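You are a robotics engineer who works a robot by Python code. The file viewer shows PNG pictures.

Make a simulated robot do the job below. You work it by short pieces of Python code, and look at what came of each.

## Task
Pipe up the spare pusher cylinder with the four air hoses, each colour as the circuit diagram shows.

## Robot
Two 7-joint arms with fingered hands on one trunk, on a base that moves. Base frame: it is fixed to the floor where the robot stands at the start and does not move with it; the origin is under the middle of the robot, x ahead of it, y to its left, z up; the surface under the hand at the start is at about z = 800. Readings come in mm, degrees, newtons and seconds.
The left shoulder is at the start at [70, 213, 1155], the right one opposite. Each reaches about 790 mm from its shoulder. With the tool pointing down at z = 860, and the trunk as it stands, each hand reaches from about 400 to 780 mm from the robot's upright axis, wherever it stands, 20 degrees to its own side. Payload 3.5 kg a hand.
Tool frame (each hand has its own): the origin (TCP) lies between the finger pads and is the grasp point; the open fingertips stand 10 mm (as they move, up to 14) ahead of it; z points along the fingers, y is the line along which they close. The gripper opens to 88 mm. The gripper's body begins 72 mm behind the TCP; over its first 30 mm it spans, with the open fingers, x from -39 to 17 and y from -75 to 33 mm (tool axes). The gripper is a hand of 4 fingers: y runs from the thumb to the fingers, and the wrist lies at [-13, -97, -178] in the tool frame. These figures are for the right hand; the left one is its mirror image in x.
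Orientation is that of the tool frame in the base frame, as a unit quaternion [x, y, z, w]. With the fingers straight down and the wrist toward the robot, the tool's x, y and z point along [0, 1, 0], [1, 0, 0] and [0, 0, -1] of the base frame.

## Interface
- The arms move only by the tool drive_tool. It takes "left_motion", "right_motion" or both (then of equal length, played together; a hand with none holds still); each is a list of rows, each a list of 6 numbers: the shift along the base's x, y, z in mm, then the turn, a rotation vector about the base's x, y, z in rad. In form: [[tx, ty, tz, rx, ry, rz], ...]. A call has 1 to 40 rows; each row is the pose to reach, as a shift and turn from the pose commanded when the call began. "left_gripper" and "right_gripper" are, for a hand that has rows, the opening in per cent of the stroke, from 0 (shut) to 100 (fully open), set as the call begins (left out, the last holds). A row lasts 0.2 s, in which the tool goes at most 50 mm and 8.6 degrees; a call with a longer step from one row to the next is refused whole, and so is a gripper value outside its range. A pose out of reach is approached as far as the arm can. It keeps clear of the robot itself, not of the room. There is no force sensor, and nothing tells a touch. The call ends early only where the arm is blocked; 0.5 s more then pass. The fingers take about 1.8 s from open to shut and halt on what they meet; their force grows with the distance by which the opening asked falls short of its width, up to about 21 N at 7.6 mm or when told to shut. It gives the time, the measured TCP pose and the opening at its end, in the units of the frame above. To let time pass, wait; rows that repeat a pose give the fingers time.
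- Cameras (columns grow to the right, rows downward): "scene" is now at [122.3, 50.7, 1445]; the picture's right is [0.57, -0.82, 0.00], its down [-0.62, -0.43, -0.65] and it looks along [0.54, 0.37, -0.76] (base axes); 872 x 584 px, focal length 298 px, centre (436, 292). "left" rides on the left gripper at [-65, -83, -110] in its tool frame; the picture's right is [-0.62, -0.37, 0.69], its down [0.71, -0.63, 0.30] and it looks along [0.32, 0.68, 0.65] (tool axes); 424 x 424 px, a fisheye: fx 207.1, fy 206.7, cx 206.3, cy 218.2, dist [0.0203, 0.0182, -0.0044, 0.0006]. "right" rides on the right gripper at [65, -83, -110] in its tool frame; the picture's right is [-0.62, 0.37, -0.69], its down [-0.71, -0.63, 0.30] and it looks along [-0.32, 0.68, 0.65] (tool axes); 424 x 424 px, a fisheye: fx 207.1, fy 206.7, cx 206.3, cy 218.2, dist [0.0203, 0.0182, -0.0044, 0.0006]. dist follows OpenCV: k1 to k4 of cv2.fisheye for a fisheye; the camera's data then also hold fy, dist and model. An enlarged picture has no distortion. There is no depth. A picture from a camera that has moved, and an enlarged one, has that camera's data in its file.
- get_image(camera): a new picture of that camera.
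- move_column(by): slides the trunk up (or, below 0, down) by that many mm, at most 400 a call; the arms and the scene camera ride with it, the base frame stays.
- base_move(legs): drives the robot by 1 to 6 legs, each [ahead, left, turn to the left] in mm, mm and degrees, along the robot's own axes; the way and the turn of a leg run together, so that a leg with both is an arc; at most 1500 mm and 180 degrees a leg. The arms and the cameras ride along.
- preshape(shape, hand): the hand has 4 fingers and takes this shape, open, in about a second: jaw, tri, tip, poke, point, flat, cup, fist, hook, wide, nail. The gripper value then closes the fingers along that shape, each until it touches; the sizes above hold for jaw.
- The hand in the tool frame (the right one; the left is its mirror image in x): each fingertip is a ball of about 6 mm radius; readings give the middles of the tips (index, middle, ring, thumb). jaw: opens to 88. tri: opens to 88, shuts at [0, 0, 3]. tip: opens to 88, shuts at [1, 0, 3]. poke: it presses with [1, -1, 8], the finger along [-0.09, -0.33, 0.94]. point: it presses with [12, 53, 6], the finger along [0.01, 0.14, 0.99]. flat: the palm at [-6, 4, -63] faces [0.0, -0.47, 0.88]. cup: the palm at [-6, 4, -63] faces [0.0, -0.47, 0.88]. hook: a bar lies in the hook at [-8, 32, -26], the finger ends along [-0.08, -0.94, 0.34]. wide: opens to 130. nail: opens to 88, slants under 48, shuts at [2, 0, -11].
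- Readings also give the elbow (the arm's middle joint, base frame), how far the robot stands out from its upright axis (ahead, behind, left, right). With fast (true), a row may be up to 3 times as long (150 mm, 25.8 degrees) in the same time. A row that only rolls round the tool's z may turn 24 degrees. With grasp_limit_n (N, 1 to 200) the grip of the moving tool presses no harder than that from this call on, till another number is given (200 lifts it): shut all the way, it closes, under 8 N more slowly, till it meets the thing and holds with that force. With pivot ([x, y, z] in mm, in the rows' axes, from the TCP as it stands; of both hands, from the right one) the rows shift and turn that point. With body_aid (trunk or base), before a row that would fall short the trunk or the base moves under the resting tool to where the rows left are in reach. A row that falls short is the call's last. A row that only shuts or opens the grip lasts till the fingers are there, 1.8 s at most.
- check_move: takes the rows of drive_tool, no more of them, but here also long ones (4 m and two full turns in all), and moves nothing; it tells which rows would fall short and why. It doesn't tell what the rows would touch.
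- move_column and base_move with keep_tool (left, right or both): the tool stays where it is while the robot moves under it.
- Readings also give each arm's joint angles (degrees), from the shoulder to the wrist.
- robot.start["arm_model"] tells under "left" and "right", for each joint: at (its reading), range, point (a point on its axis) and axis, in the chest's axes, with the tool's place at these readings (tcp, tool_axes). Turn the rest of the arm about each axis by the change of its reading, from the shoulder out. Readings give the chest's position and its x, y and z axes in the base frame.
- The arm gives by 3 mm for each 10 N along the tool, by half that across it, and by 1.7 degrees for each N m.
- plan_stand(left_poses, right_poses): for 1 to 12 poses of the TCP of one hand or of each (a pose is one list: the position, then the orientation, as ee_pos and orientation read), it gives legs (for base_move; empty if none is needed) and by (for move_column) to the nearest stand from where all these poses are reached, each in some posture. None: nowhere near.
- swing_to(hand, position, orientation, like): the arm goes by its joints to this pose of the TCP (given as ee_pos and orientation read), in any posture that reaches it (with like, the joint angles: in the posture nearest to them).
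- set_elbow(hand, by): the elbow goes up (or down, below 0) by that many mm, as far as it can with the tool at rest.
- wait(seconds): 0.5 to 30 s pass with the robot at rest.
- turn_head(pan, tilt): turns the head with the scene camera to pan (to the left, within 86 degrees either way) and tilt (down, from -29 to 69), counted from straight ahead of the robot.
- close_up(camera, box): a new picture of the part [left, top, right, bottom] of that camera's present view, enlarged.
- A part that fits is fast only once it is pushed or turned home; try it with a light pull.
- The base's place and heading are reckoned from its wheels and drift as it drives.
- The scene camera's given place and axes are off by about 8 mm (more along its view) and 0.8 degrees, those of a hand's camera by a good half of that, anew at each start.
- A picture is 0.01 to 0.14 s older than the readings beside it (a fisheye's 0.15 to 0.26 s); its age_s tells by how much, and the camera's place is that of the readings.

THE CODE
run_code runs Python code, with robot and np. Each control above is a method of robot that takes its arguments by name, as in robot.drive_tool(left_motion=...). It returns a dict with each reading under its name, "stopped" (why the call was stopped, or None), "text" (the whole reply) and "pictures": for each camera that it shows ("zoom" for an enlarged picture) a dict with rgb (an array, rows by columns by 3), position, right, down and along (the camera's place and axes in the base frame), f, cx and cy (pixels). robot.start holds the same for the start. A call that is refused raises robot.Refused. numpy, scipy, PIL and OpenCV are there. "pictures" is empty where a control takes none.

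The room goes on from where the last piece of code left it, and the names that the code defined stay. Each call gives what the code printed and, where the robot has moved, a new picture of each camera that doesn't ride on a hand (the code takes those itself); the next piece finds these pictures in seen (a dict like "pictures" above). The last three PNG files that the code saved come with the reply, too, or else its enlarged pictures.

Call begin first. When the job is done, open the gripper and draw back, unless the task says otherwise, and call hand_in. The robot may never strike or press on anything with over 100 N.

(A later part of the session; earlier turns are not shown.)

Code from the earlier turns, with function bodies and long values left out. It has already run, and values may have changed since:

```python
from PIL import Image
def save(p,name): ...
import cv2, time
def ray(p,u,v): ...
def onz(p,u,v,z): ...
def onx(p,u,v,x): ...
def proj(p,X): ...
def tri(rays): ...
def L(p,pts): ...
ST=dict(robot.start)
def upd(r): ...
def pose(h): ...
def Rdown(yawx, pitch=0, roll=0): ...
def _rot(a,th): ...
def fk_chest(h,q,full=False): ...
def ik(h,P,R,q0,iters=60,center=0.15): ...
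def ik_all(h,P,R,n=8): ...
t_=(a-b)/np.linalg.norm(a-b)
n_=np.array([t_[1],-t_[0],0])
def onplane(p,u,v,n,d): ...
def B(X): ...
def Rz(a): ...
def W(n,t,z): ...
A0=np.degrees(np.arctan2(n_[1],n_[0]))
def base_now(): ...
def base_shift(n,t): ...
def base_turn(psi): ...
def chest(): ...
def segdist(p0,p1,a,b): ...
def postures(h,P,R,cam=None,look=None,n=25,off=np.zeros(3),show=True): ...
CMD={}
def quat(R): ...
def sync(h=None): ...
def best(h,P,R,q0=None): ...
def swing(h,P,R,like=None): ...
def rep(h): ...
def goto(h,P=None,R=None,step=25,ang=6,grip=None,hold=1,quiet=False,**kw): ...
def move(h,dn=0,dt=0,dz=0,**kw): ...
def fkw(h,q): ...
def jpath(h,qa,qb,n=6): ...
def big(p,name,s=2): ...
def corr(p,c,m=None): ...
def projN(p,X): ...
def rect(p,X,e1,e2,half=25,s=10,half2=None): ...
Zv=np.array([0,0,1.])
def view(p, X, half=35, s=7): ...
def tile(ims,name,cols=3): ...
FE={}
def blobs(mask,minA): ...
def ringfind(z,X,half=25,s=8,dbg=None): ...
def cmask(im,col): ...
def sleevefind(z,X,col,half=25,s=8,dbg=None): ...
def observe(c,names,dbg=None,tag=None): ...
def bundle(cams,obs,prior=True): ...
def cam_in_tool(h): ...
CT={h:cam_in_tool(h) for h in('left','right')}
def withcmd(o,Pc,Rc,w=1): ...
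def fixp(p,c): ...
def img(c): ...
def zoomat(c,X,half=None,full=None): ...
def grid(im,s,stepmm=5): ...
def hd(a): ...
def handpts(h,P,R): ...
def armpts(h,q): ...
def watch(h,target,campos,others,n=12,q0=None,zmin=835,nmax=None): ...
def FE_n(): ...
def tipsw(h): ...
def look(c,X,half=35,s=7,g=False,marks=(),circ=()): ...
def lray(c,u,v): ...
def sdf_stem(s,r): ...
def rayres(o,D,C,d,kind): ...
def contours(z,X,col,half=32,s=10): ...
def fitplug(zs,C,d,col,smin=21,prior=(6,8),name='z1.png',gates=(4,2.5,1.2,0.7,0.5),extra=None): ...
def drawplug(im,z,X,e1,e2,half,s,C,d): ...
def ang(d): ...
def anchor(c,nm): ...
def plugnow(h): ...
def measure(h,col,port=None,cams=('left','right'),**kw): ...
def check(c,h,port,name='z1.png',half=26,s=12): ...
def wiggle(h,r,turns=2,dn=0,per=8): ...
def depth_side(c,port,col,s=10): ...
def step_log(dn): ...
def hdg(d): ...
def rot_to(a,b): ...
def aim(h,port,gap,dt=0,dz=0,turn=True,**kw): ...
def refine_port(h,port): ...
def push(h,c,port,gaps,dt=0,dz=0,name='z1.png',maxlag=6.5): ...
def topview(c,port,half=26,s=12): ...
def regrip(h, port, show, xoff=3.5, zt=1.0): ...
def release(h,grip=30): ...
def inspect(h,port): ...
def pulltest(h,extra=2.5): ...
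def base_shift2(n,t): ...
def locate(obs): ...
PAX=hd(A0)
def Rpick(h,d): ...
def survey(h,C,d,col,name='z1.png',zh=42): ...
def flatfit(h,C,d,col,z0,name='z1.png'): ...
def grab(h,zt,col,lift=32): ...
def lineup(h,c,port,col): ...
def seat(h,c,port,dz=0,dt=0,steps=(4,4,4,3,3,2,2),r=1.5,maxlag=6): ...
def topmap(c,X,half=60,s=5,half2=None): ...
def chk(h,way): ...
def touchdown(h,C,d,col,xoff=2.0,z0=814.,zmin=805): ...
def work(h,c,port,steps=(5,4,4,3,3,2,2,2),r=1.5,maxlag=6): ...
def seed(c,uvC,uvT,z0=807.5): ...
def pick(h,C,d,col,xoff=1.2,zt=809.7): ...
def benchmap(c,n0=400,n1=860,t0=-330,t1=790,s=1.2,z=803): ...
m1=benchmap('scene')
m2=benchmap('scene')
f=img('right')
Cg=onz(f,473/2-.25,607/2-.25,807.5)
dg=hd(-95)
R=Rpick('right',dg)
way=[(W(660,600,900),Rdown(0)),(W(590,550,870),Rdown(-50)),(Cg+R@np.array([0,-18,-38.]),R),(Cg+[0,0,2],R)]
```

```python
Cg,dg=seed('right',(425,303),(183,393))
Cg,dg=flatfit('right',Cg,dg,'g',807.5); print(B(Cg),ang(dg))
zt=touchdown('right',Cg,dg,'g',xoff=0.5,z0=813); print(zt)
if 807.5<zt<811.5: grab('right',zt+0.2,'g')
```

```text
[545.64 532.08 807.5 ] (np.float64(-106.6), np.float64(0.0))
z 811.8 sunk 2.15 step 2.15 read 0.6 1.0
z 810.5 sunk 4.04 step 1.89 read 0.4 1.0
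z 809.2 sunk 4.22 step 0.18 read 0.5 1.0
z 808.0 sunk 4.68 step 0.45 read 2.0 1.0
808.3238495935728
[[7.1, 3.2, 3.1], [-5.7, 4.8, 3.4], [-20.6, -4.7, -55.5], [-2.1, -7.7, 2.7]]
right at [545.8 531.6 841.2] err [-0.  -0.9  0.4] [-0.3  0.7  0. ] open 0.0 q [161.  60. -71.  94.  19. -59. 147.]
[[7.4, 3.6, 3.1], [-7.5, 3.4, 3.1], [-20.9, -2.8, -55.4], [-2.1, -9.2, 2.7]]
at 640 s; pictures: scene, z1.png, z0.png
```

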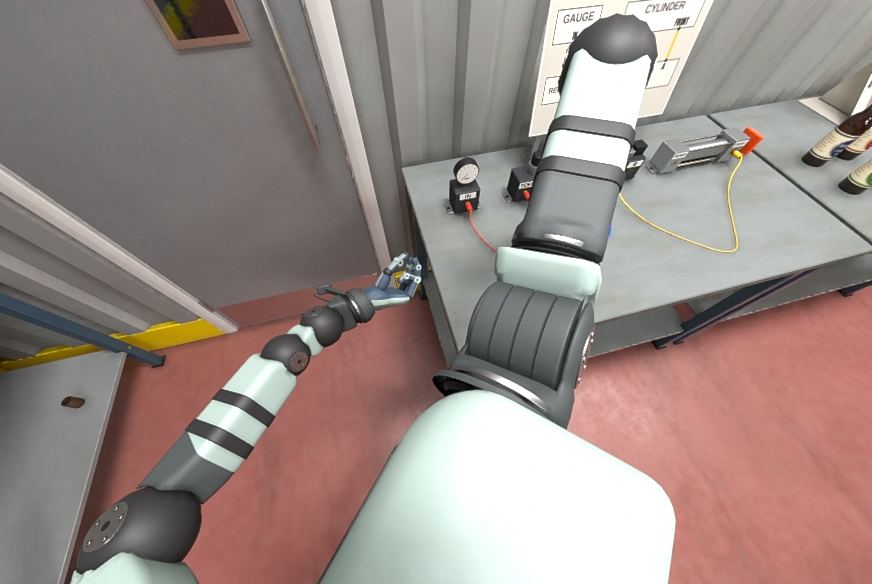

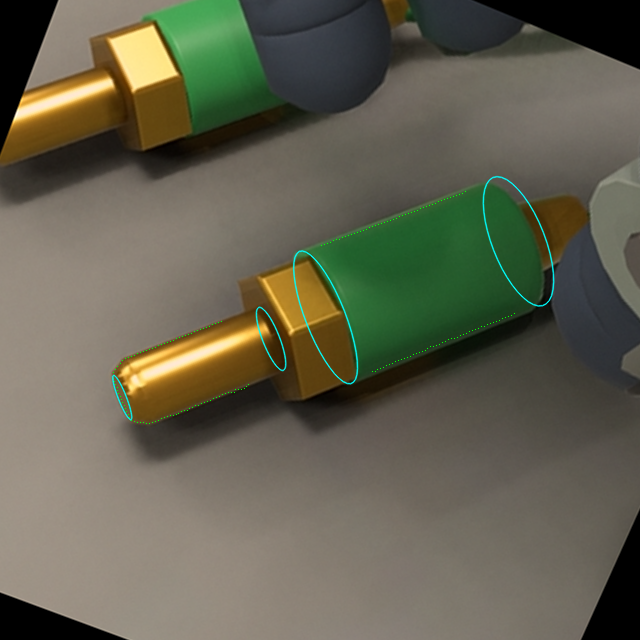

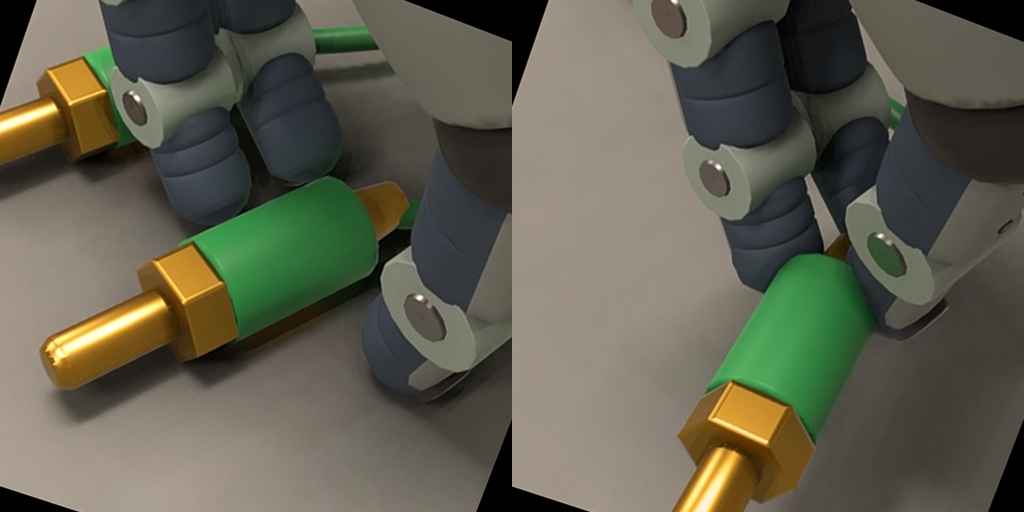

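```python
P=CMD['right'][0].copy(); P[2]=820; goto('right',P,step=6,hold=0,quiet=True); P[2]=811; goto('right',P,step=2.5,hold=2)
goto('right',grip=32,hold=6,quiet=True); move('right',dz=35,dn=15,dt=-10,step=8,hold=3)
X=np.r_[P[:2],807.5]+18*hd(-70); tile([look('right',X,40,8)],'z0.png')
```

```text
right at [545.7 532.1 811.4] err [-0.1 -0.4  0.4] [-0.3  0.7  0. ] open 0.0 q [159.  65. -68.  91.  20. -57. 147.]
right at [559.5 523.1 845.5] err [-1.3  0.5 -0.5] [-0.3  0.7  0. ] open 29.8 q [159.  61. -70.  89.  20. -62. 145.]
at 650 s; pictures: scene, z0.png
```

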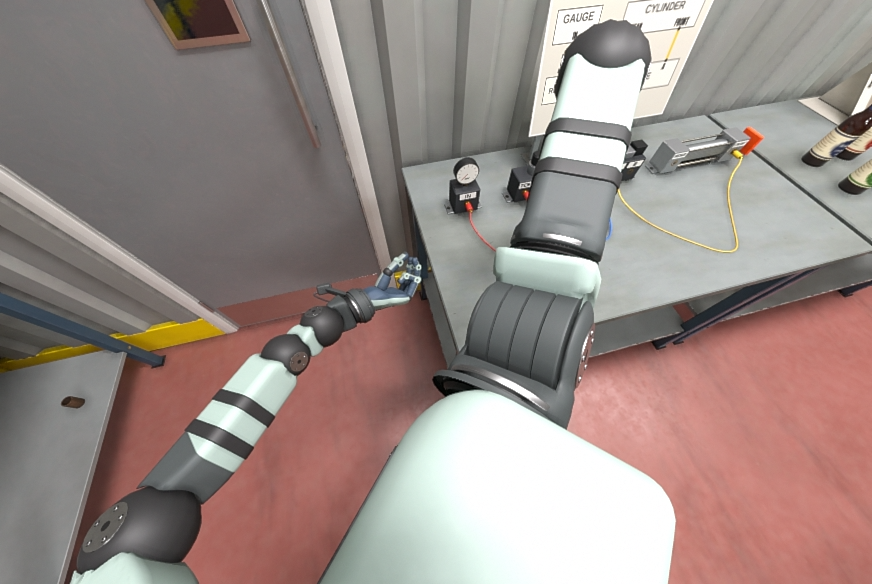

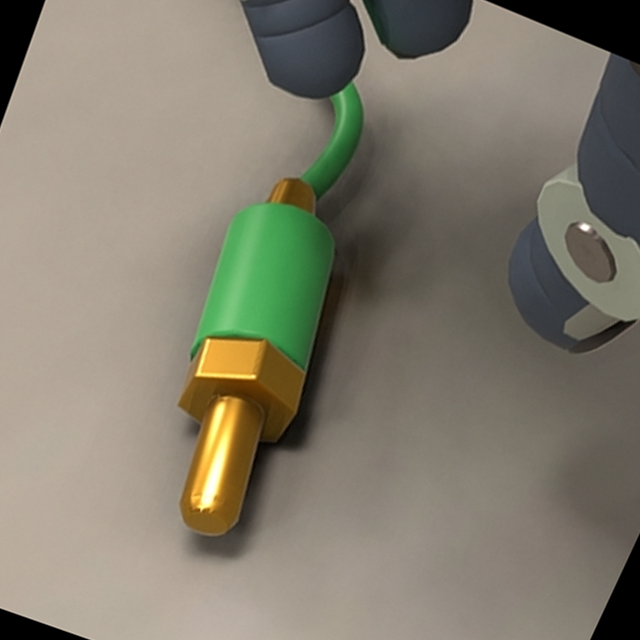

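```python
Cg,dg=seed('right',(263,312),(208,520),806.5)
Cg,dg=flatfit('right',Cg,dg,'g',806.5,name=None); print(B(Cg),ang(dg))
def settle(h,C,d,col,zt,xoff=0.3):
    R=Rpick(h,d); P=C-xoff*d
    goto(h,np.r_[P[:2],835],R,step=12,hold=0,quiet=True); goto(h,np.r_[P[:2],zt+1],step=5,hold=3,quiet=True)
    for it in range(3):
        C,d=flatfit(h,C,d,col,zt-2.3); P,R=CMD[h]; loc=R.T@(C-P); print('between fingers',loc.round(1),(R.T@d).round(3))
        if abs(abs(loc[0])-xoff)<0.8 and abs(loc[1])<1.2 and abs((R.T@d)[1])<0.05: break
        goto(h,np.r_[(C-xoff*d)[:2],zt+1],Rpick(h,d),step=2,hold=3,quiet=True)
    return C,d
Cg,dg=settle('right',Cg,dg,'g',809.0)
```

```text
[540.65 512.79 806.5 ] (np.float64(-55.9), np.float64(0.0))
between fingers [-0.4  1.3  3.3] [ 1.    0.01 -0.  ]
between fingers [-0.2  0.1  3.3] [ 1.    0.01 -0.  ]
at 660 s; pictures: scene, z1.png
```

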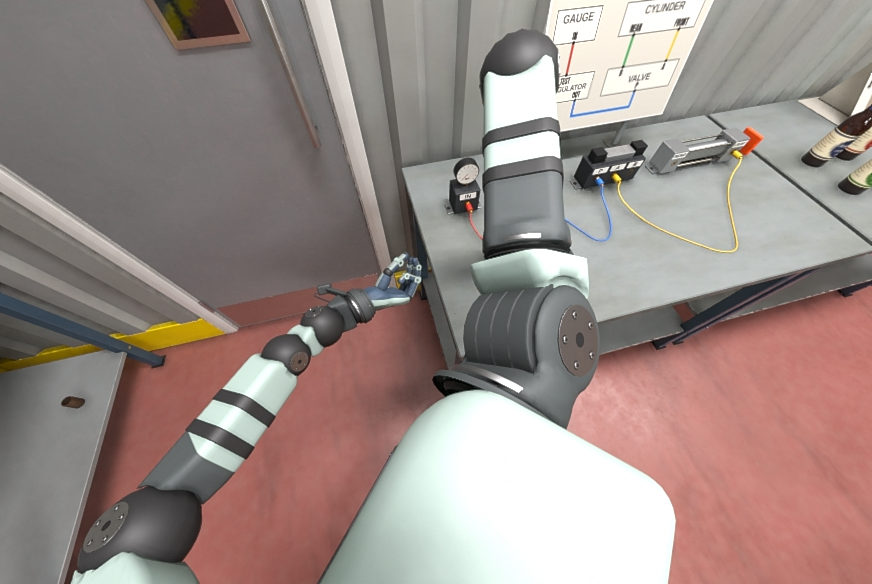

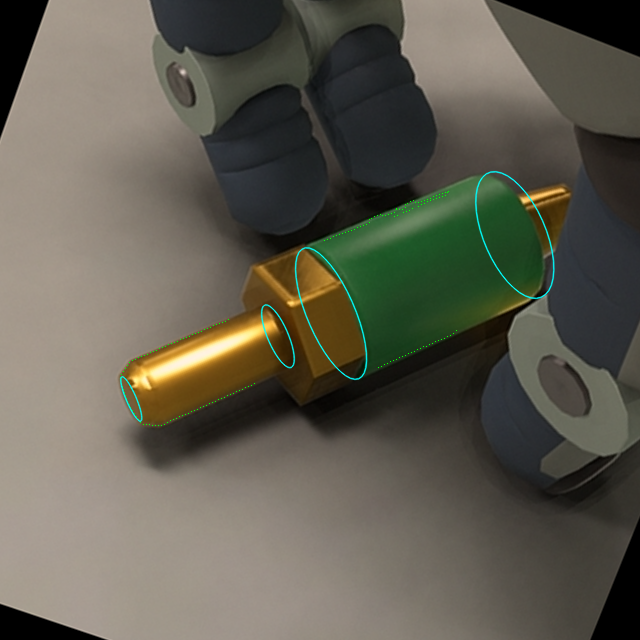

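```python
P=CMD['right'][0].copy(); P[2]=808.5; goto('right',P,hold=2)
grab('right',809.2,'g')
```

```text
right at [539.  513.5 810. ] err [-0.   0.7  1.5] [-0.6  0.1  0.1] open 29.5 q [132.  52. -55. 107.  16. -28. 115.]
[[6.2, 11.2, 3.4], [-8.2, 10.7, 2.9], [-20.7, -4.0, -54.9], [0.5, -9.9, 2.1]]
right at [538.8 512.7 841.7] err [-0.3 -0.1  0.2] [-0.6  0.3  0.2] open 9.6 q [136.  47. -61. 110.  14. -30. 114.]
[[6.2, 11.2, 3.4], [-8.2, 10.7, 2.9], [-21.2, -2.9, -54.6], [0.5, -9.9, 2.1]]
at 670 s; pictures: scene, z0.png
```

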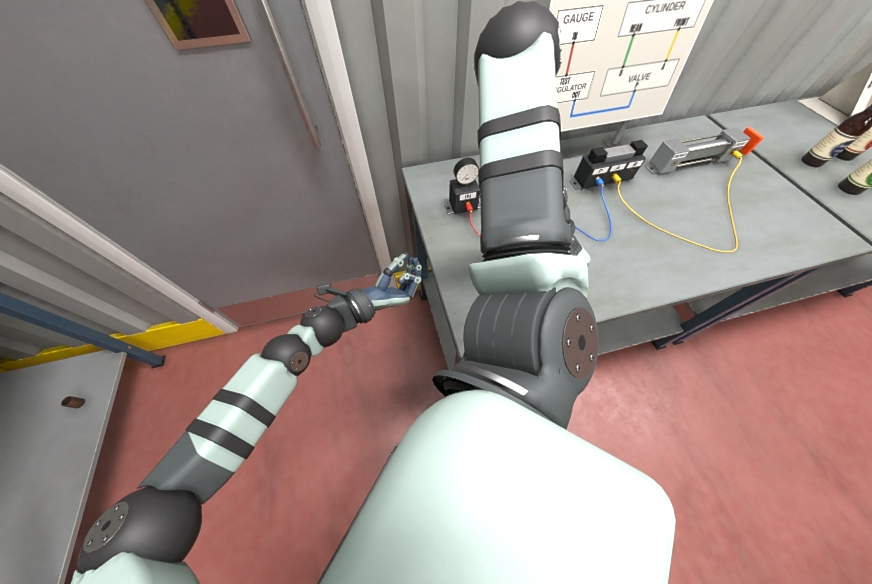

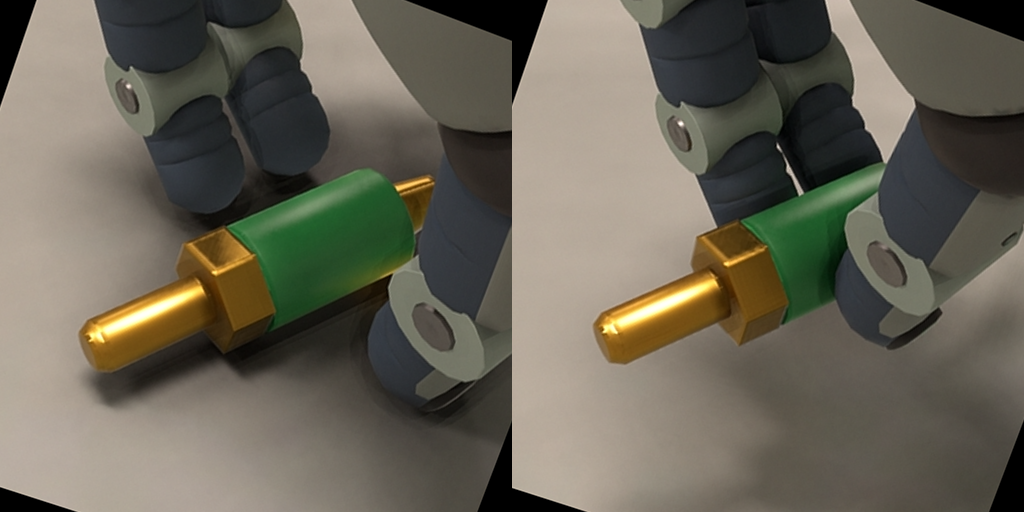

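```python
move('right',dz=35,dn=8,step=10,hold=0,quiet=True)
base_shift2(117,620); a=img('scene')['rgb']
base_shift2(119,360)
for h in CMD: CMD[h]=(pose(h)[0],CMD[h][1])
Image.fromarray(a).save('z0.png'); big(img('left'),'z1.png'); print(ST['right_fingertips'])
```

```text
left at [600.3 590.8 952.3] err [-3.3  1.   1. ] [-0.1 -0.1  0.2] open 6.1 q [ 65. -11.  83.  73.  10. -22.  96.]
right at [552.5 242.5 876.8] err [-5.5  2.6  0.3] [-0.6  0.3  0.1] open 9.4 q [140.  42. -65. 111.  13. -34. 112.]
(array([123.14, 615.66]), np.float64(44.975797158781674))
left at [597.2 336.3 951.6] err [-7.3  3.6  0.3] [-0.1 -0.1  0.6] open 6.1 q [ 65. -11.  83.  73.  10. -22.  96.]
right at [550.9 -15.7 877.2] err [-6.7  1.3  0.7] [-0.6  0.3  0.5] open 9.6 q [140.  42. -65. 111.  13. -34. 112.]
(array([124.09, 360.2 ]), np.float64(44.77579715878167))
[[7.8, 10.5, 2.9], [-6.4, 10.2, 2.0], [-21.2, -2.9, -54.6], [0.7, -10.8, 1.6]]
at 680 s; pictures: scene, z0.png, z1.png
```

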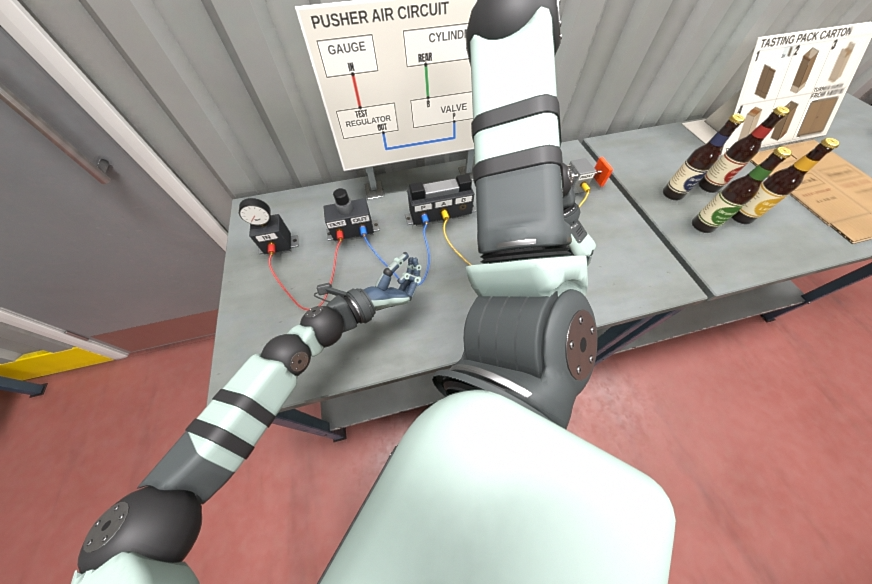

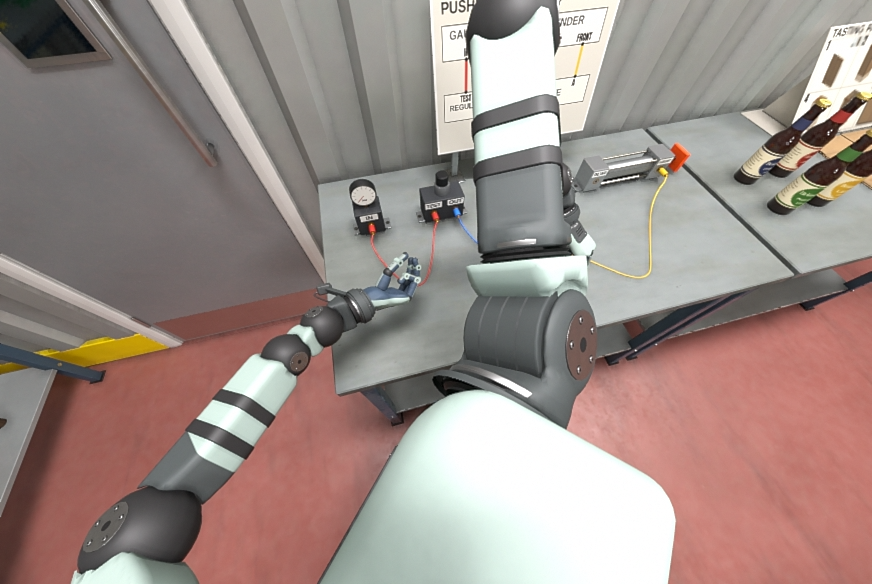

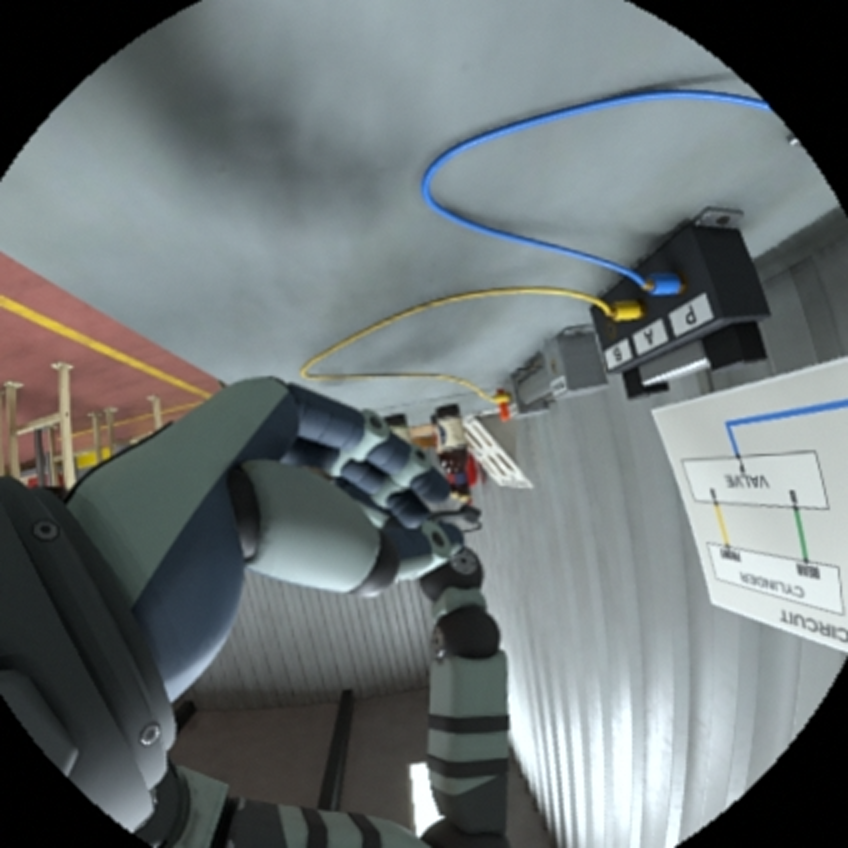

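```python
f=img('right'); big(f,'z0.png'); C,d=plugnow('right'); tile([look('right',C,60,5)],'z1.png')
```

```text
at 682 s; pictures: z0.png, z1.png
```

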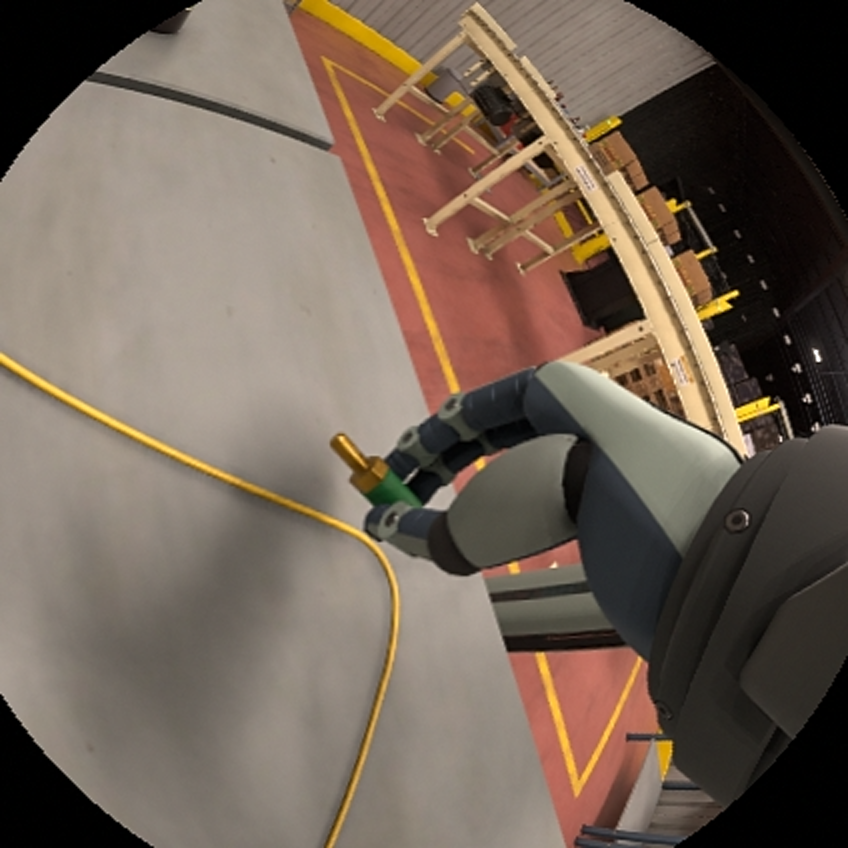

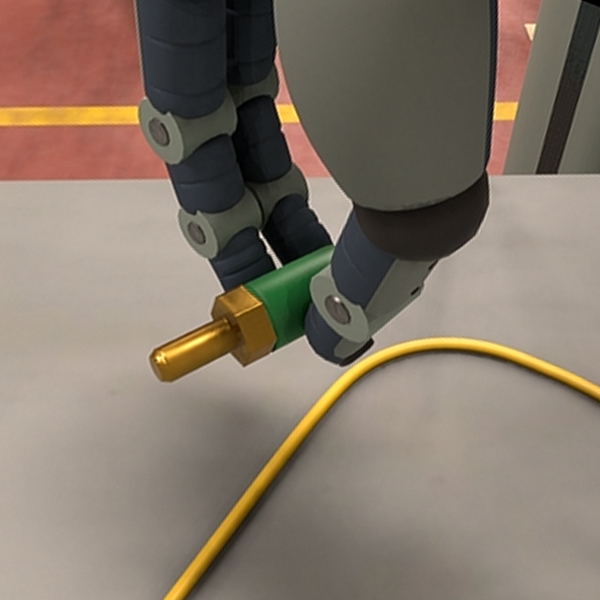

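```python
PL0,RL0=CMD['left']; cp=PL0+RL0@CT['left'][0]; Rr=Rz(-35)
way=[(cp+Rr@(PL0-cp)+W(-20,0,10),Rr@RL0)]; chk('left',way)
goto('left',*way[0],hold=3)
f=img('left'); Image.fromarray(cv2.resize(f['rgb'],None,fx=2,fy=2,interpolation=cv2.INTER_CUBIC)[::-1,::-1]).save('z0.png')
tile([look('left',W(470,60,820),150,2.5)],'z1.png')
```

```text
every row is in reach
left at [489.9 358.1 962.3] err [ 1.  -1.   0.7] [-0.3  0.2  0.8] open 6.1 q [ 77.  -8.  75.  71.  18. -60.  90.]
at 684 s; pictures: scene, z0.png, z1.png
```

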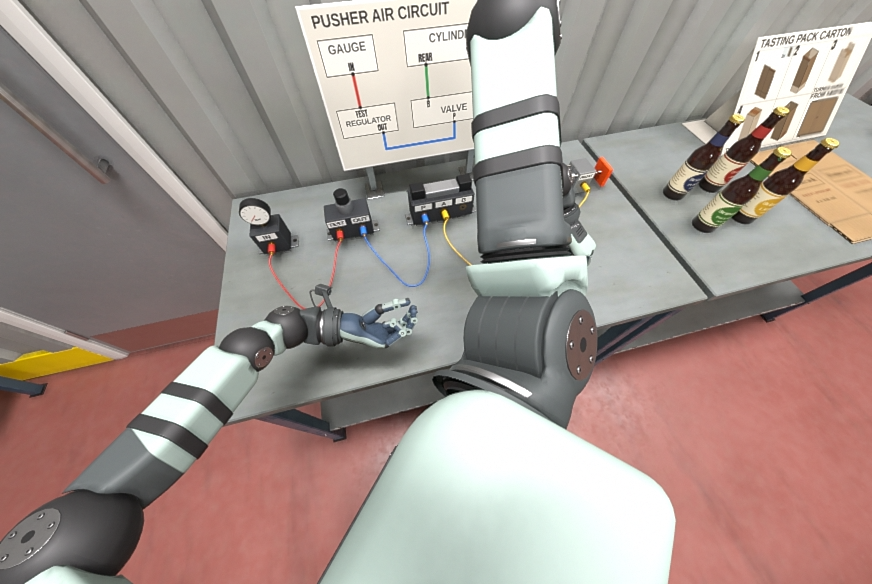

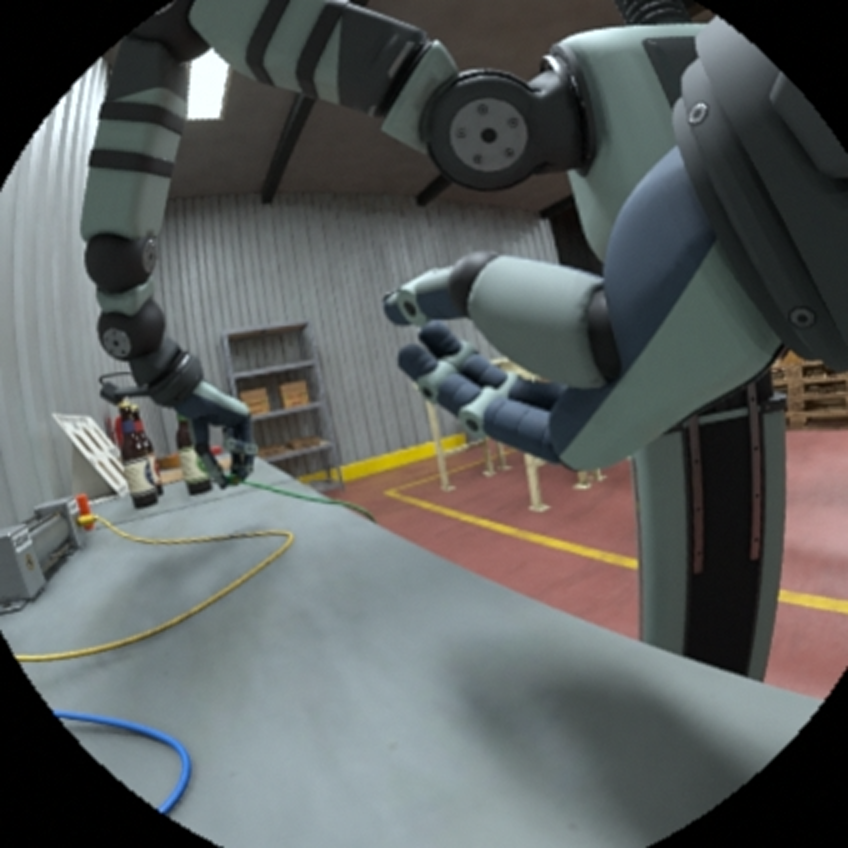

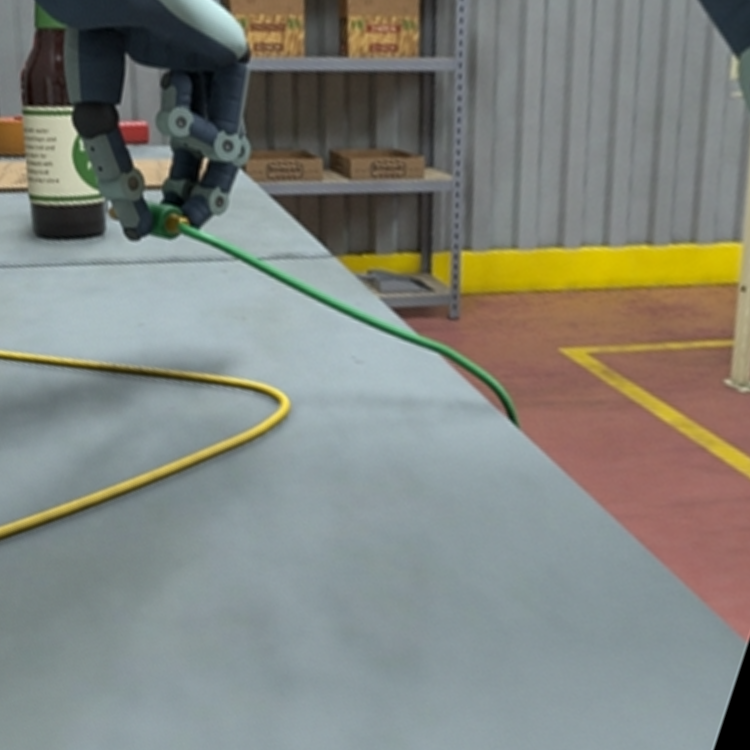

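```python
print(ST['trunk travel left (down, up)'],ST['chest position'])
Rc=CMD['right'][1]; q=np.array(ST['right_joint angles'])
for P in(W(500,-40,950),W(490,-80,1020),W(490,-110,1100),W(580,-20,1100),W(660,60,1100),W(680,60,1000)):
    q,e,m=best('right',P,Rc,q); print(B(P),q.round(),round(e),round(m),B(fkw('right',q)[2][3]).round())
chk('right',[(P,Rc) for P in(W(500,-40,950),W(490,-80,1020),W(490,-110,1100),W(580,-20,1100),W(660,60,1100))])
```

```text
[-718.0, 122.0] [60.0, 376.1, 1154.8]
[500. -40. 950.] [124.  32. -90. 120. -24. -33. 110.] 0 24 [ 591.  268. 1284.]
[ 490.  -80. 1020.] [ 127.   33. -107.  114.  -31.  -41.  103.] 0 30 [ 583.  252. 1300.]
[ 490. -110. 1100.] [ 139.   31. -117.  104.  -26.  -53.   95.] 0 30 [ 553.  236. 1342.]
[ 580.  -20. 1100.] [ 135.   19. -101.  102.  -26.  -65.  111.] 0 35 [ 543.  302. 1349.]
[ 660.   60. 1100.] [140.  15. -81.  93. -13. -79. 121.] 0 30 [ 527.  314. 1363.]
[ 680.   60. 1000.] [135.  24. -67.  92.  -3. -69. 124.] 0 35 [ 562.  289. 1329.]
every row is in reach
at 684 s; pictures: scene
```

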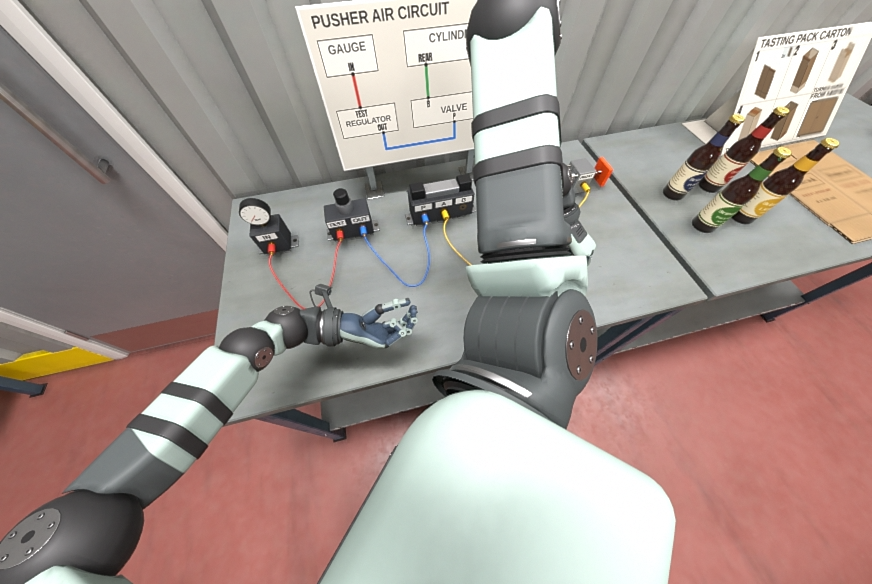

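```python
way=[(W(470,-30,940),Rc),(W(425,-50,1020),Rc),(W(415,-60,1100),Rc)]; chk('right',way)
ims=[]
for P,R in way:
    goto('right',P,R,step=10,hold=3); ims.append(look('left',W(430,-30,930),220,1.3))
tile(ims,'z0.png'); print(ST['right_fingertips'])
```

```text
every row is in reach
right at [470.9 -29.1 939.3] err [ 0.9  0.9 -0.7] [-0.6  0.3  0.5] open 9.6 q [148.  33. -84. 127.   8. -27. 102.]
right at [ 424.8  -48.6 1019.9] err [-0.2  1.4 -0.1] [-0.6  0.3  0.5] open 10.3 q [ 152.   23. -101.  130.    6.  -32.   86.]
right at [ 415.9  -58.3 1099.9] err [ 0.9  1.7 -0.1] [-0.6  0.3  0.5] open 10.2 q [ 152.   15. -111.  124.    7.  -44.   74.]
[[7.2, 10.1, 3.2], [-7.9, 10.9, 3.0], [-21.2, -2.9, -54.6], [0.1, -9.5, 2.3]]
at 693 s; pictures: scene, z0.png
```

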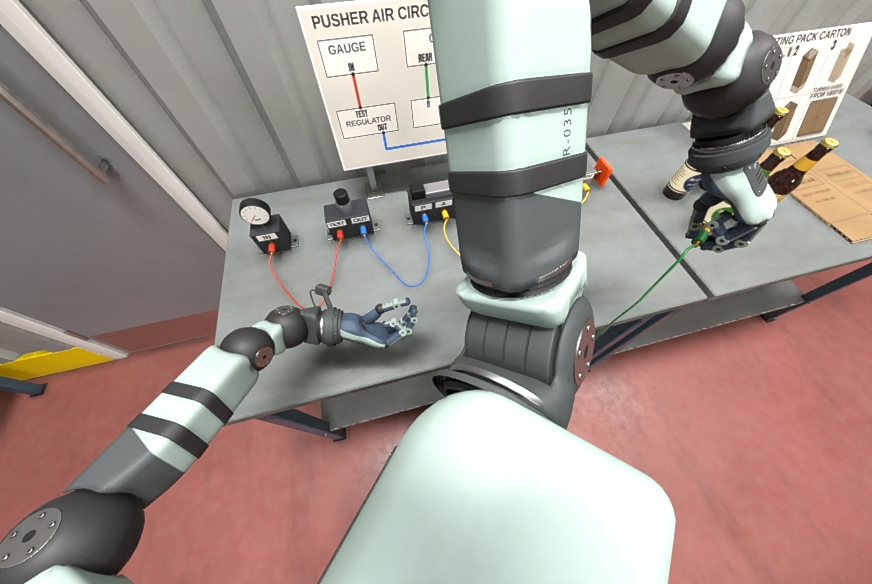

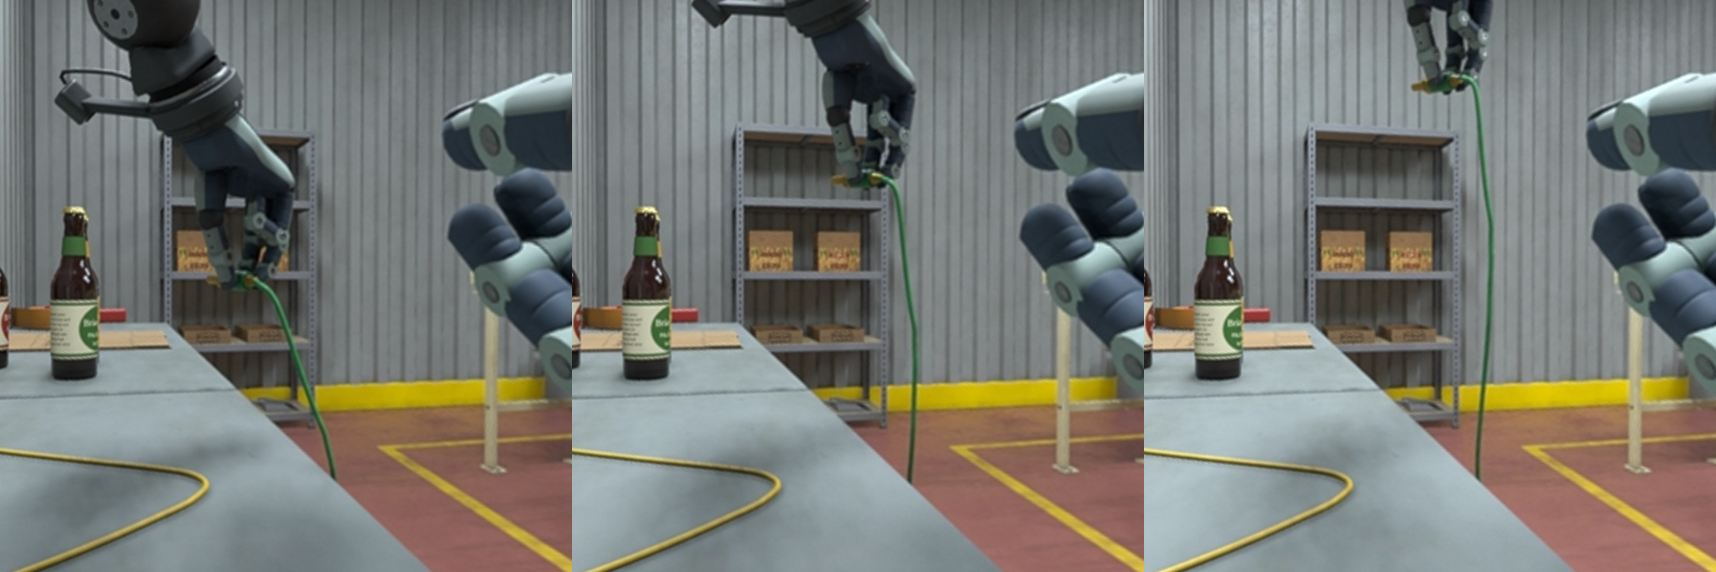

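```python
way=[(W(402,-60,1160),Rc),(W(402,-60,1225),Rc)]; chk('right',way+[(W(520,0,1225),Rc),(W(650,40,1225),Rc)])
ims=[]
for P,R in way:
    goto('right',P,R,step=6,hold=3); ims.append(look('left',W(430,-50,900),150,2))
tile(ims,'z0.png'); print(ST['right_fingertips'],ST['trunk travel left (down, up)'])
```

```text
every row is in reach
right at [ 402.1  -58.9 1159.3] err [ 0.1  1.1 -0.7] [-0.6  0.3  0.5] open 10.2 q [ 151.   11. -118.  119.    8.  -53.   66.]
right at [ 402.7  -59.  1224.3] err [ 0.7  1.  -0.7] [-0.6  0.3  0.5] open 9.6 q [ 150.    9. -124.  110.    9.  -64.   58.]
[[5.7, 9.8, 2.7], [-5.3, 10.2, 3.0], [-21.2, -2.9, -54.6], [-0.4, -11.1, 2.8]] [-718.0, 122.0]
at 699 s; pictures: scene, z0.png
```

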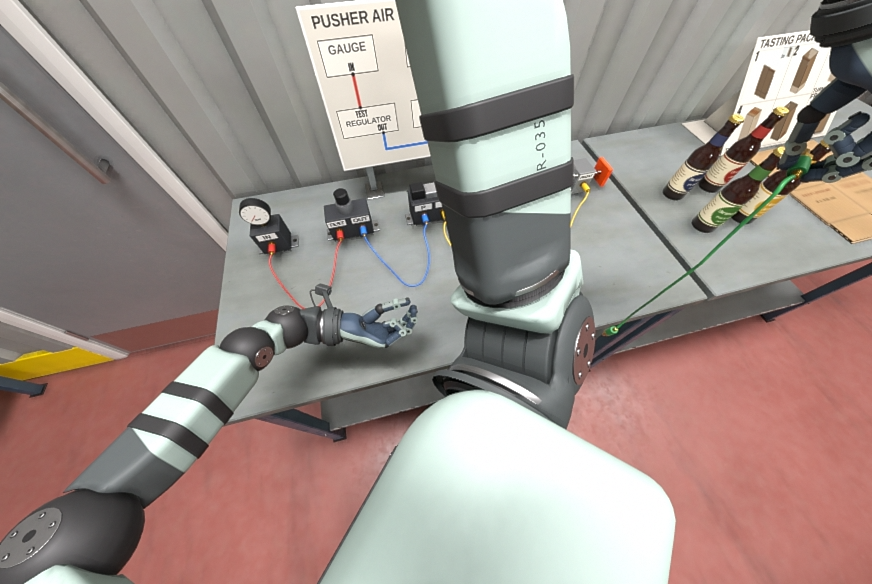

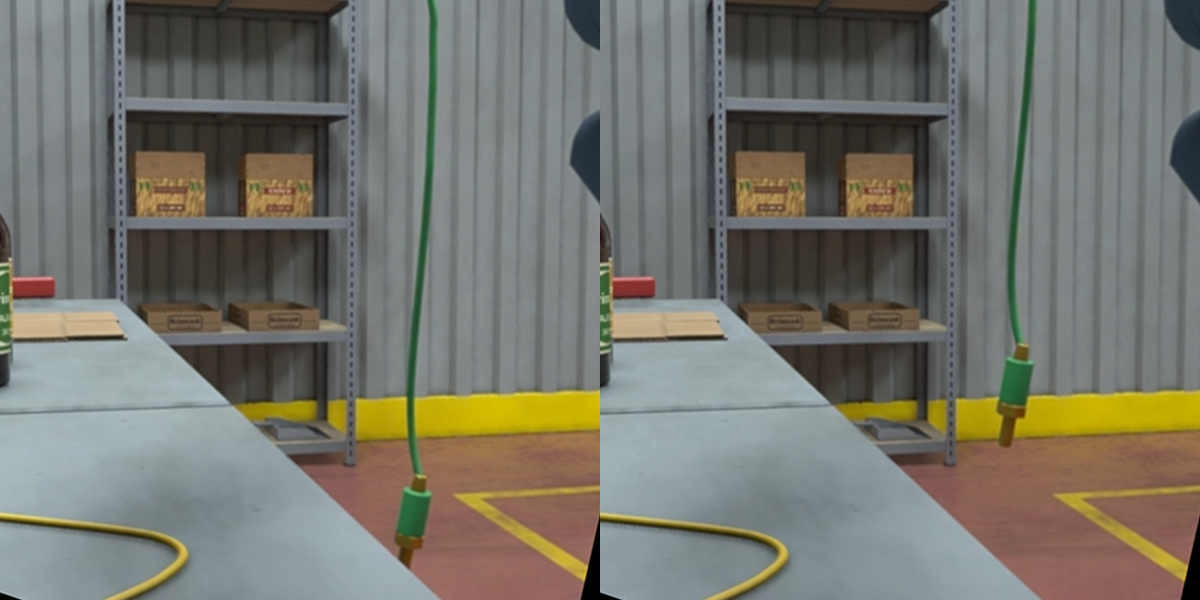

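```python
S=seen['scene']; X,r=tri([lray('left',406,445),ray(S,604,334)]); print(B(X),r)
wayL=[(PL0+W(-20,230,0),RL0)]; chk('left',wayL)
goto('left',*wayL[0],step=20,hold=2)
way=[(W(520,30,1235),Rc),(W(565,200,1235),Rc),(W(565,300,1235),Rc),(W(565,295,1180),Rc),(W(570,200,1100),Rc),(W(600,70,960),Rc)]
chk('right',way); q=np.array(ST['right_joint angles'])
for P,R in way:
    q,e,m=best('right',P,R,q); print(B(P),q.round(),round(e),round(m),B(fkw('right',q)[2][3]).round())
```

```text
[373.67 -41.15 823.79] [2.97642747422163, 2.9764274742215497]
every row is in reach
left at [579.3 566.5 951.7] err [2.1 0.2 0.1] [-0.1  0.   0.2] open 6.1 q [ 73.  11.  83.  67.  13. -50.  94.]
every row is in reach
[ 520.   30. 1235.] [ 142.    0. -107.  104.    3.  -83.   79.] 0 23 [ 467.  359. 1392.]
[ 565.  200. 1235.] [ 140.  -18.  -81.  103.   31. -103.   77.] 0 5 [ 410.  434. 1375.]
[ 565.  300. 1235.] [ 160.  -21.  -51.  100.   10. -112.  126.] 0 2 [ 346.  396. 1415.]
[ 565.  295. 1180.] [ 158.  -17.  -41.  107.   38. -103.  108.] 0 6 [ 363.  394. 1413.]
[ 570.  200. 1100.] [158.  -6. -51. 120.  16. -79. 123.] 0 12 [ 405.  352. 1422.]
[600.  70. 960.] [134.  19. -68. 113.  -7. -53. 125.] 0 31 [ 550.  313. 1336.]
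at 702 s; pictures: scene
```

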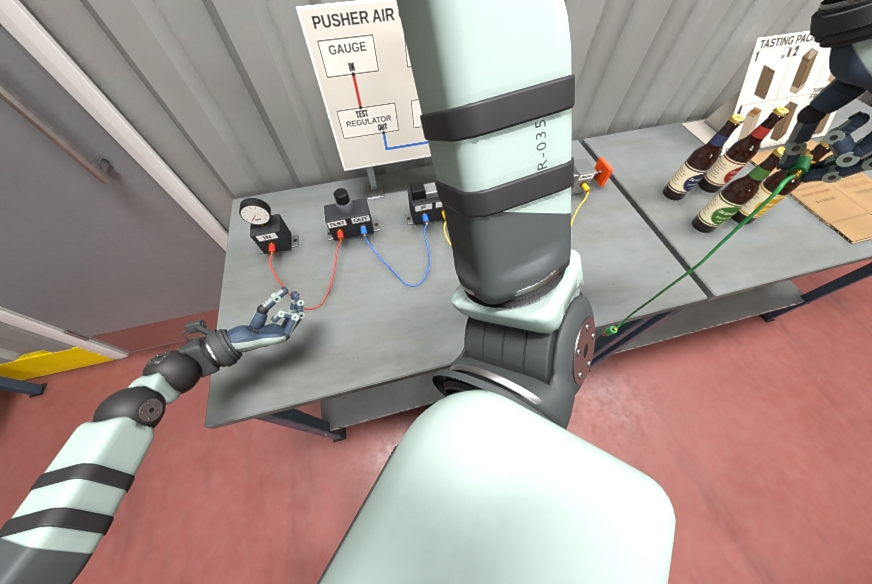

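```python
def column(by):
    z0=ST['chest position'][2]; upd(robot.move_column(by=by))
    for h in CMD: CMD[h]=(CMD[h][0]+[0,0,by],CMD[h][1]); rep(h)
column(110)
way=[(W(520,30,1260),Rc),(W(575,200,1250),Rc),(W(575,285,1225),Rc)]; chk('right',way)
for P,R in way: goto('right',P,R,step=10,hold=1)
upd(robot.wait(seconds=4))
tile([look('left',W(560,280,880),150,2)],'z0.png')
```

```text
left at [ 579.2  565.5 1059.5] err [ 2.  -0.8 -2.1] [-0.1  0.   0.2] open 6.1 q [ 73.  11.  83.  68.  13. -50.  94.]
right at [ 403.2  -58.6 1333.1] err [ 1.2  1.4 -1.9] [-0.5  0.3  0.5] open 9.6 q [ 149.   10. -124.  110.    8.  -64.   58.]
every row is in reach
right at [ 519.8   32.8 1261.1] err [-0.2  2.8  1.1] [-0.6  0.3  0.5] open 9.3 q [146.   1. -94. 116.   8. -69.  87.]
right at [ 574.3  200.8 1247.7] err [-0.7  0.8 -2.3] [-0.7  0.1  0.5] open 8.4 q [153. -12. -62. 116.   6. -86. 121.]
right at [ 574.7  285.8 1225. ] err [-0.3  0.8  0. ] [-0.6  0.1  0.4] open 9.0 q [162.  -8. -37. 115.   9. -89. 143.]
at 718 s; pictures: scene, z0.png
```

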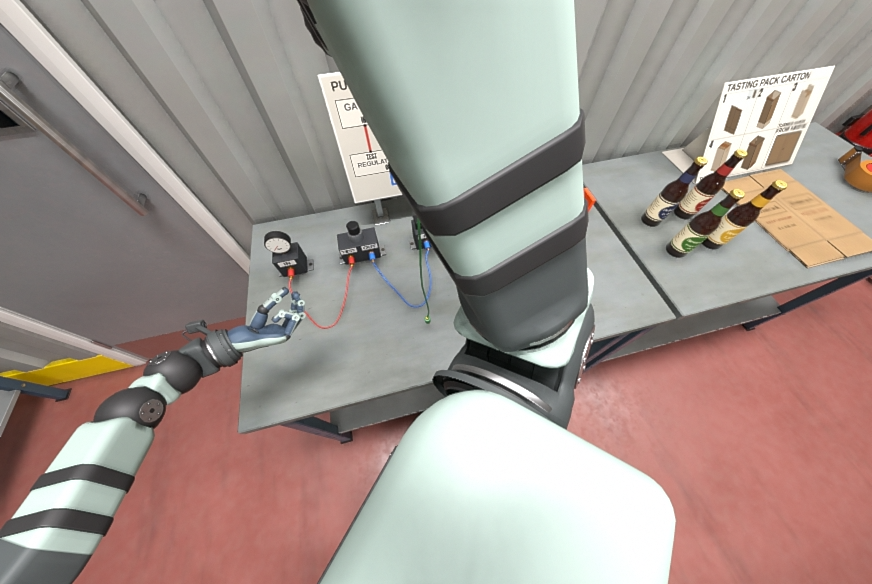

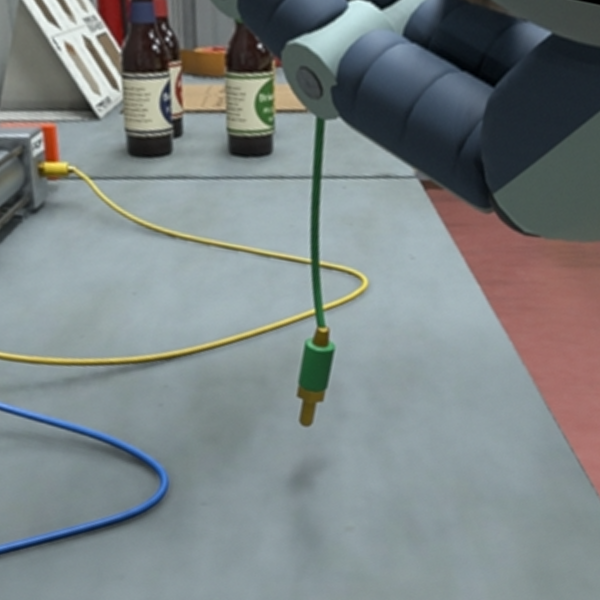

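```python
for hdn in(120,150,180):
  for off in(0,200):
    o=postures('right',W(560,280,812),Rdown(A0+hdn),n=10,off=off*t_-110*Zv,show=False); o.sort(key=lambda t:-t[0])
    print(hdn,off,[(round(x[0]),x[1].round().tolist()) for x in o[:2]])
```

```text
120 0 []
120 200 [(22, [21.0, 120.0, 56.0, 122.0, -45.0, 2.0, -94.0]), (22, [23.0, 121.0, 56.0, 122.0, -45.0, 2.0, -94.0])]
150 0 [(8, [115.0, 43.0, -52.0, 136.0, -74.0, 18.0, -100.0]), (8, [122.0, 47.0, -52.0, 136.0, -67.0, 18.0, -101.0])]
150 200 [(26, [25.0, 121.0, 60.0, 112.0, -36.0, -22.0, -111.0]), (11, [64.0, 136.0, 59.0, 113.0, 9.0, -25.0, -127.0])]
180 0 [(17, [129.0, 46.0, -52.0, 127.0, -54.0, -5.0, -112.0]), (17, [134.0, 49.0, -52.0, 127.0, -48.0, -6.0, -113.0])]
180 200 [(24, [42.0, 123.0, 68.0, 104.0, 1.0, -42.0, -142.0]), (16, [145.0, 67.0, -87.0, 98.0, -68.0, -30.0, -114.0])]
at 718 s; pictures: none, as the robot has not moved
```

```python
way=[(W(562,245,1203),Rc),(W(600,225,1165),Rdown(-40)),(W(660,190,1080),Rdown(-25)),(W(700,150,980),Rdown(-5)),(W(712,148,880),Rdown(A0))]; chk('right',way)
ims=[]
for P,R in way:
    goto('right',P,R,step=8,ang=3,hold=2); ims.append(look('left',W(590,240,840),130,1.8))
tile(ims,'z0.png')
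```

```text
every row is in reach
right at [ 561.6  245.9 1202.8] err [-0.4  0.9 -0.2] [-0.6  0.1  0.4] open 9.7 q [160.  -9. -45. 122.   6. -81. 138.]
right at [ 600.2  226.  1165.3] err [0.2 1.  0.3] [-0.8  0.1  0.4] open 9.8 q [151.  -4. -48. 118.   6. -72. 131.]
right at [ 660.3  190.1 1079. ] err [ 0.3  0.1 -1. ] [-0.7 -0.1  0.3] open 10.0 q [136.   6. -48. 111.   5. -55. 120.]
right at [699.4 151.2 979. ] err [-0.6  1.2 -1. ] [-0.7 -0.1  0.5] open 9.9 q [118.  14. -46. 106.   1. -32. 109.]
right at [712.9 148.9 879.4] err [ 0.9  0.9 -0.6] [-0.4 -0.4  0.3] open 10.0 q [102.  17. -38.  98.   2. -17. 106.]
at 733 s; pictures: scene, z0.png
```

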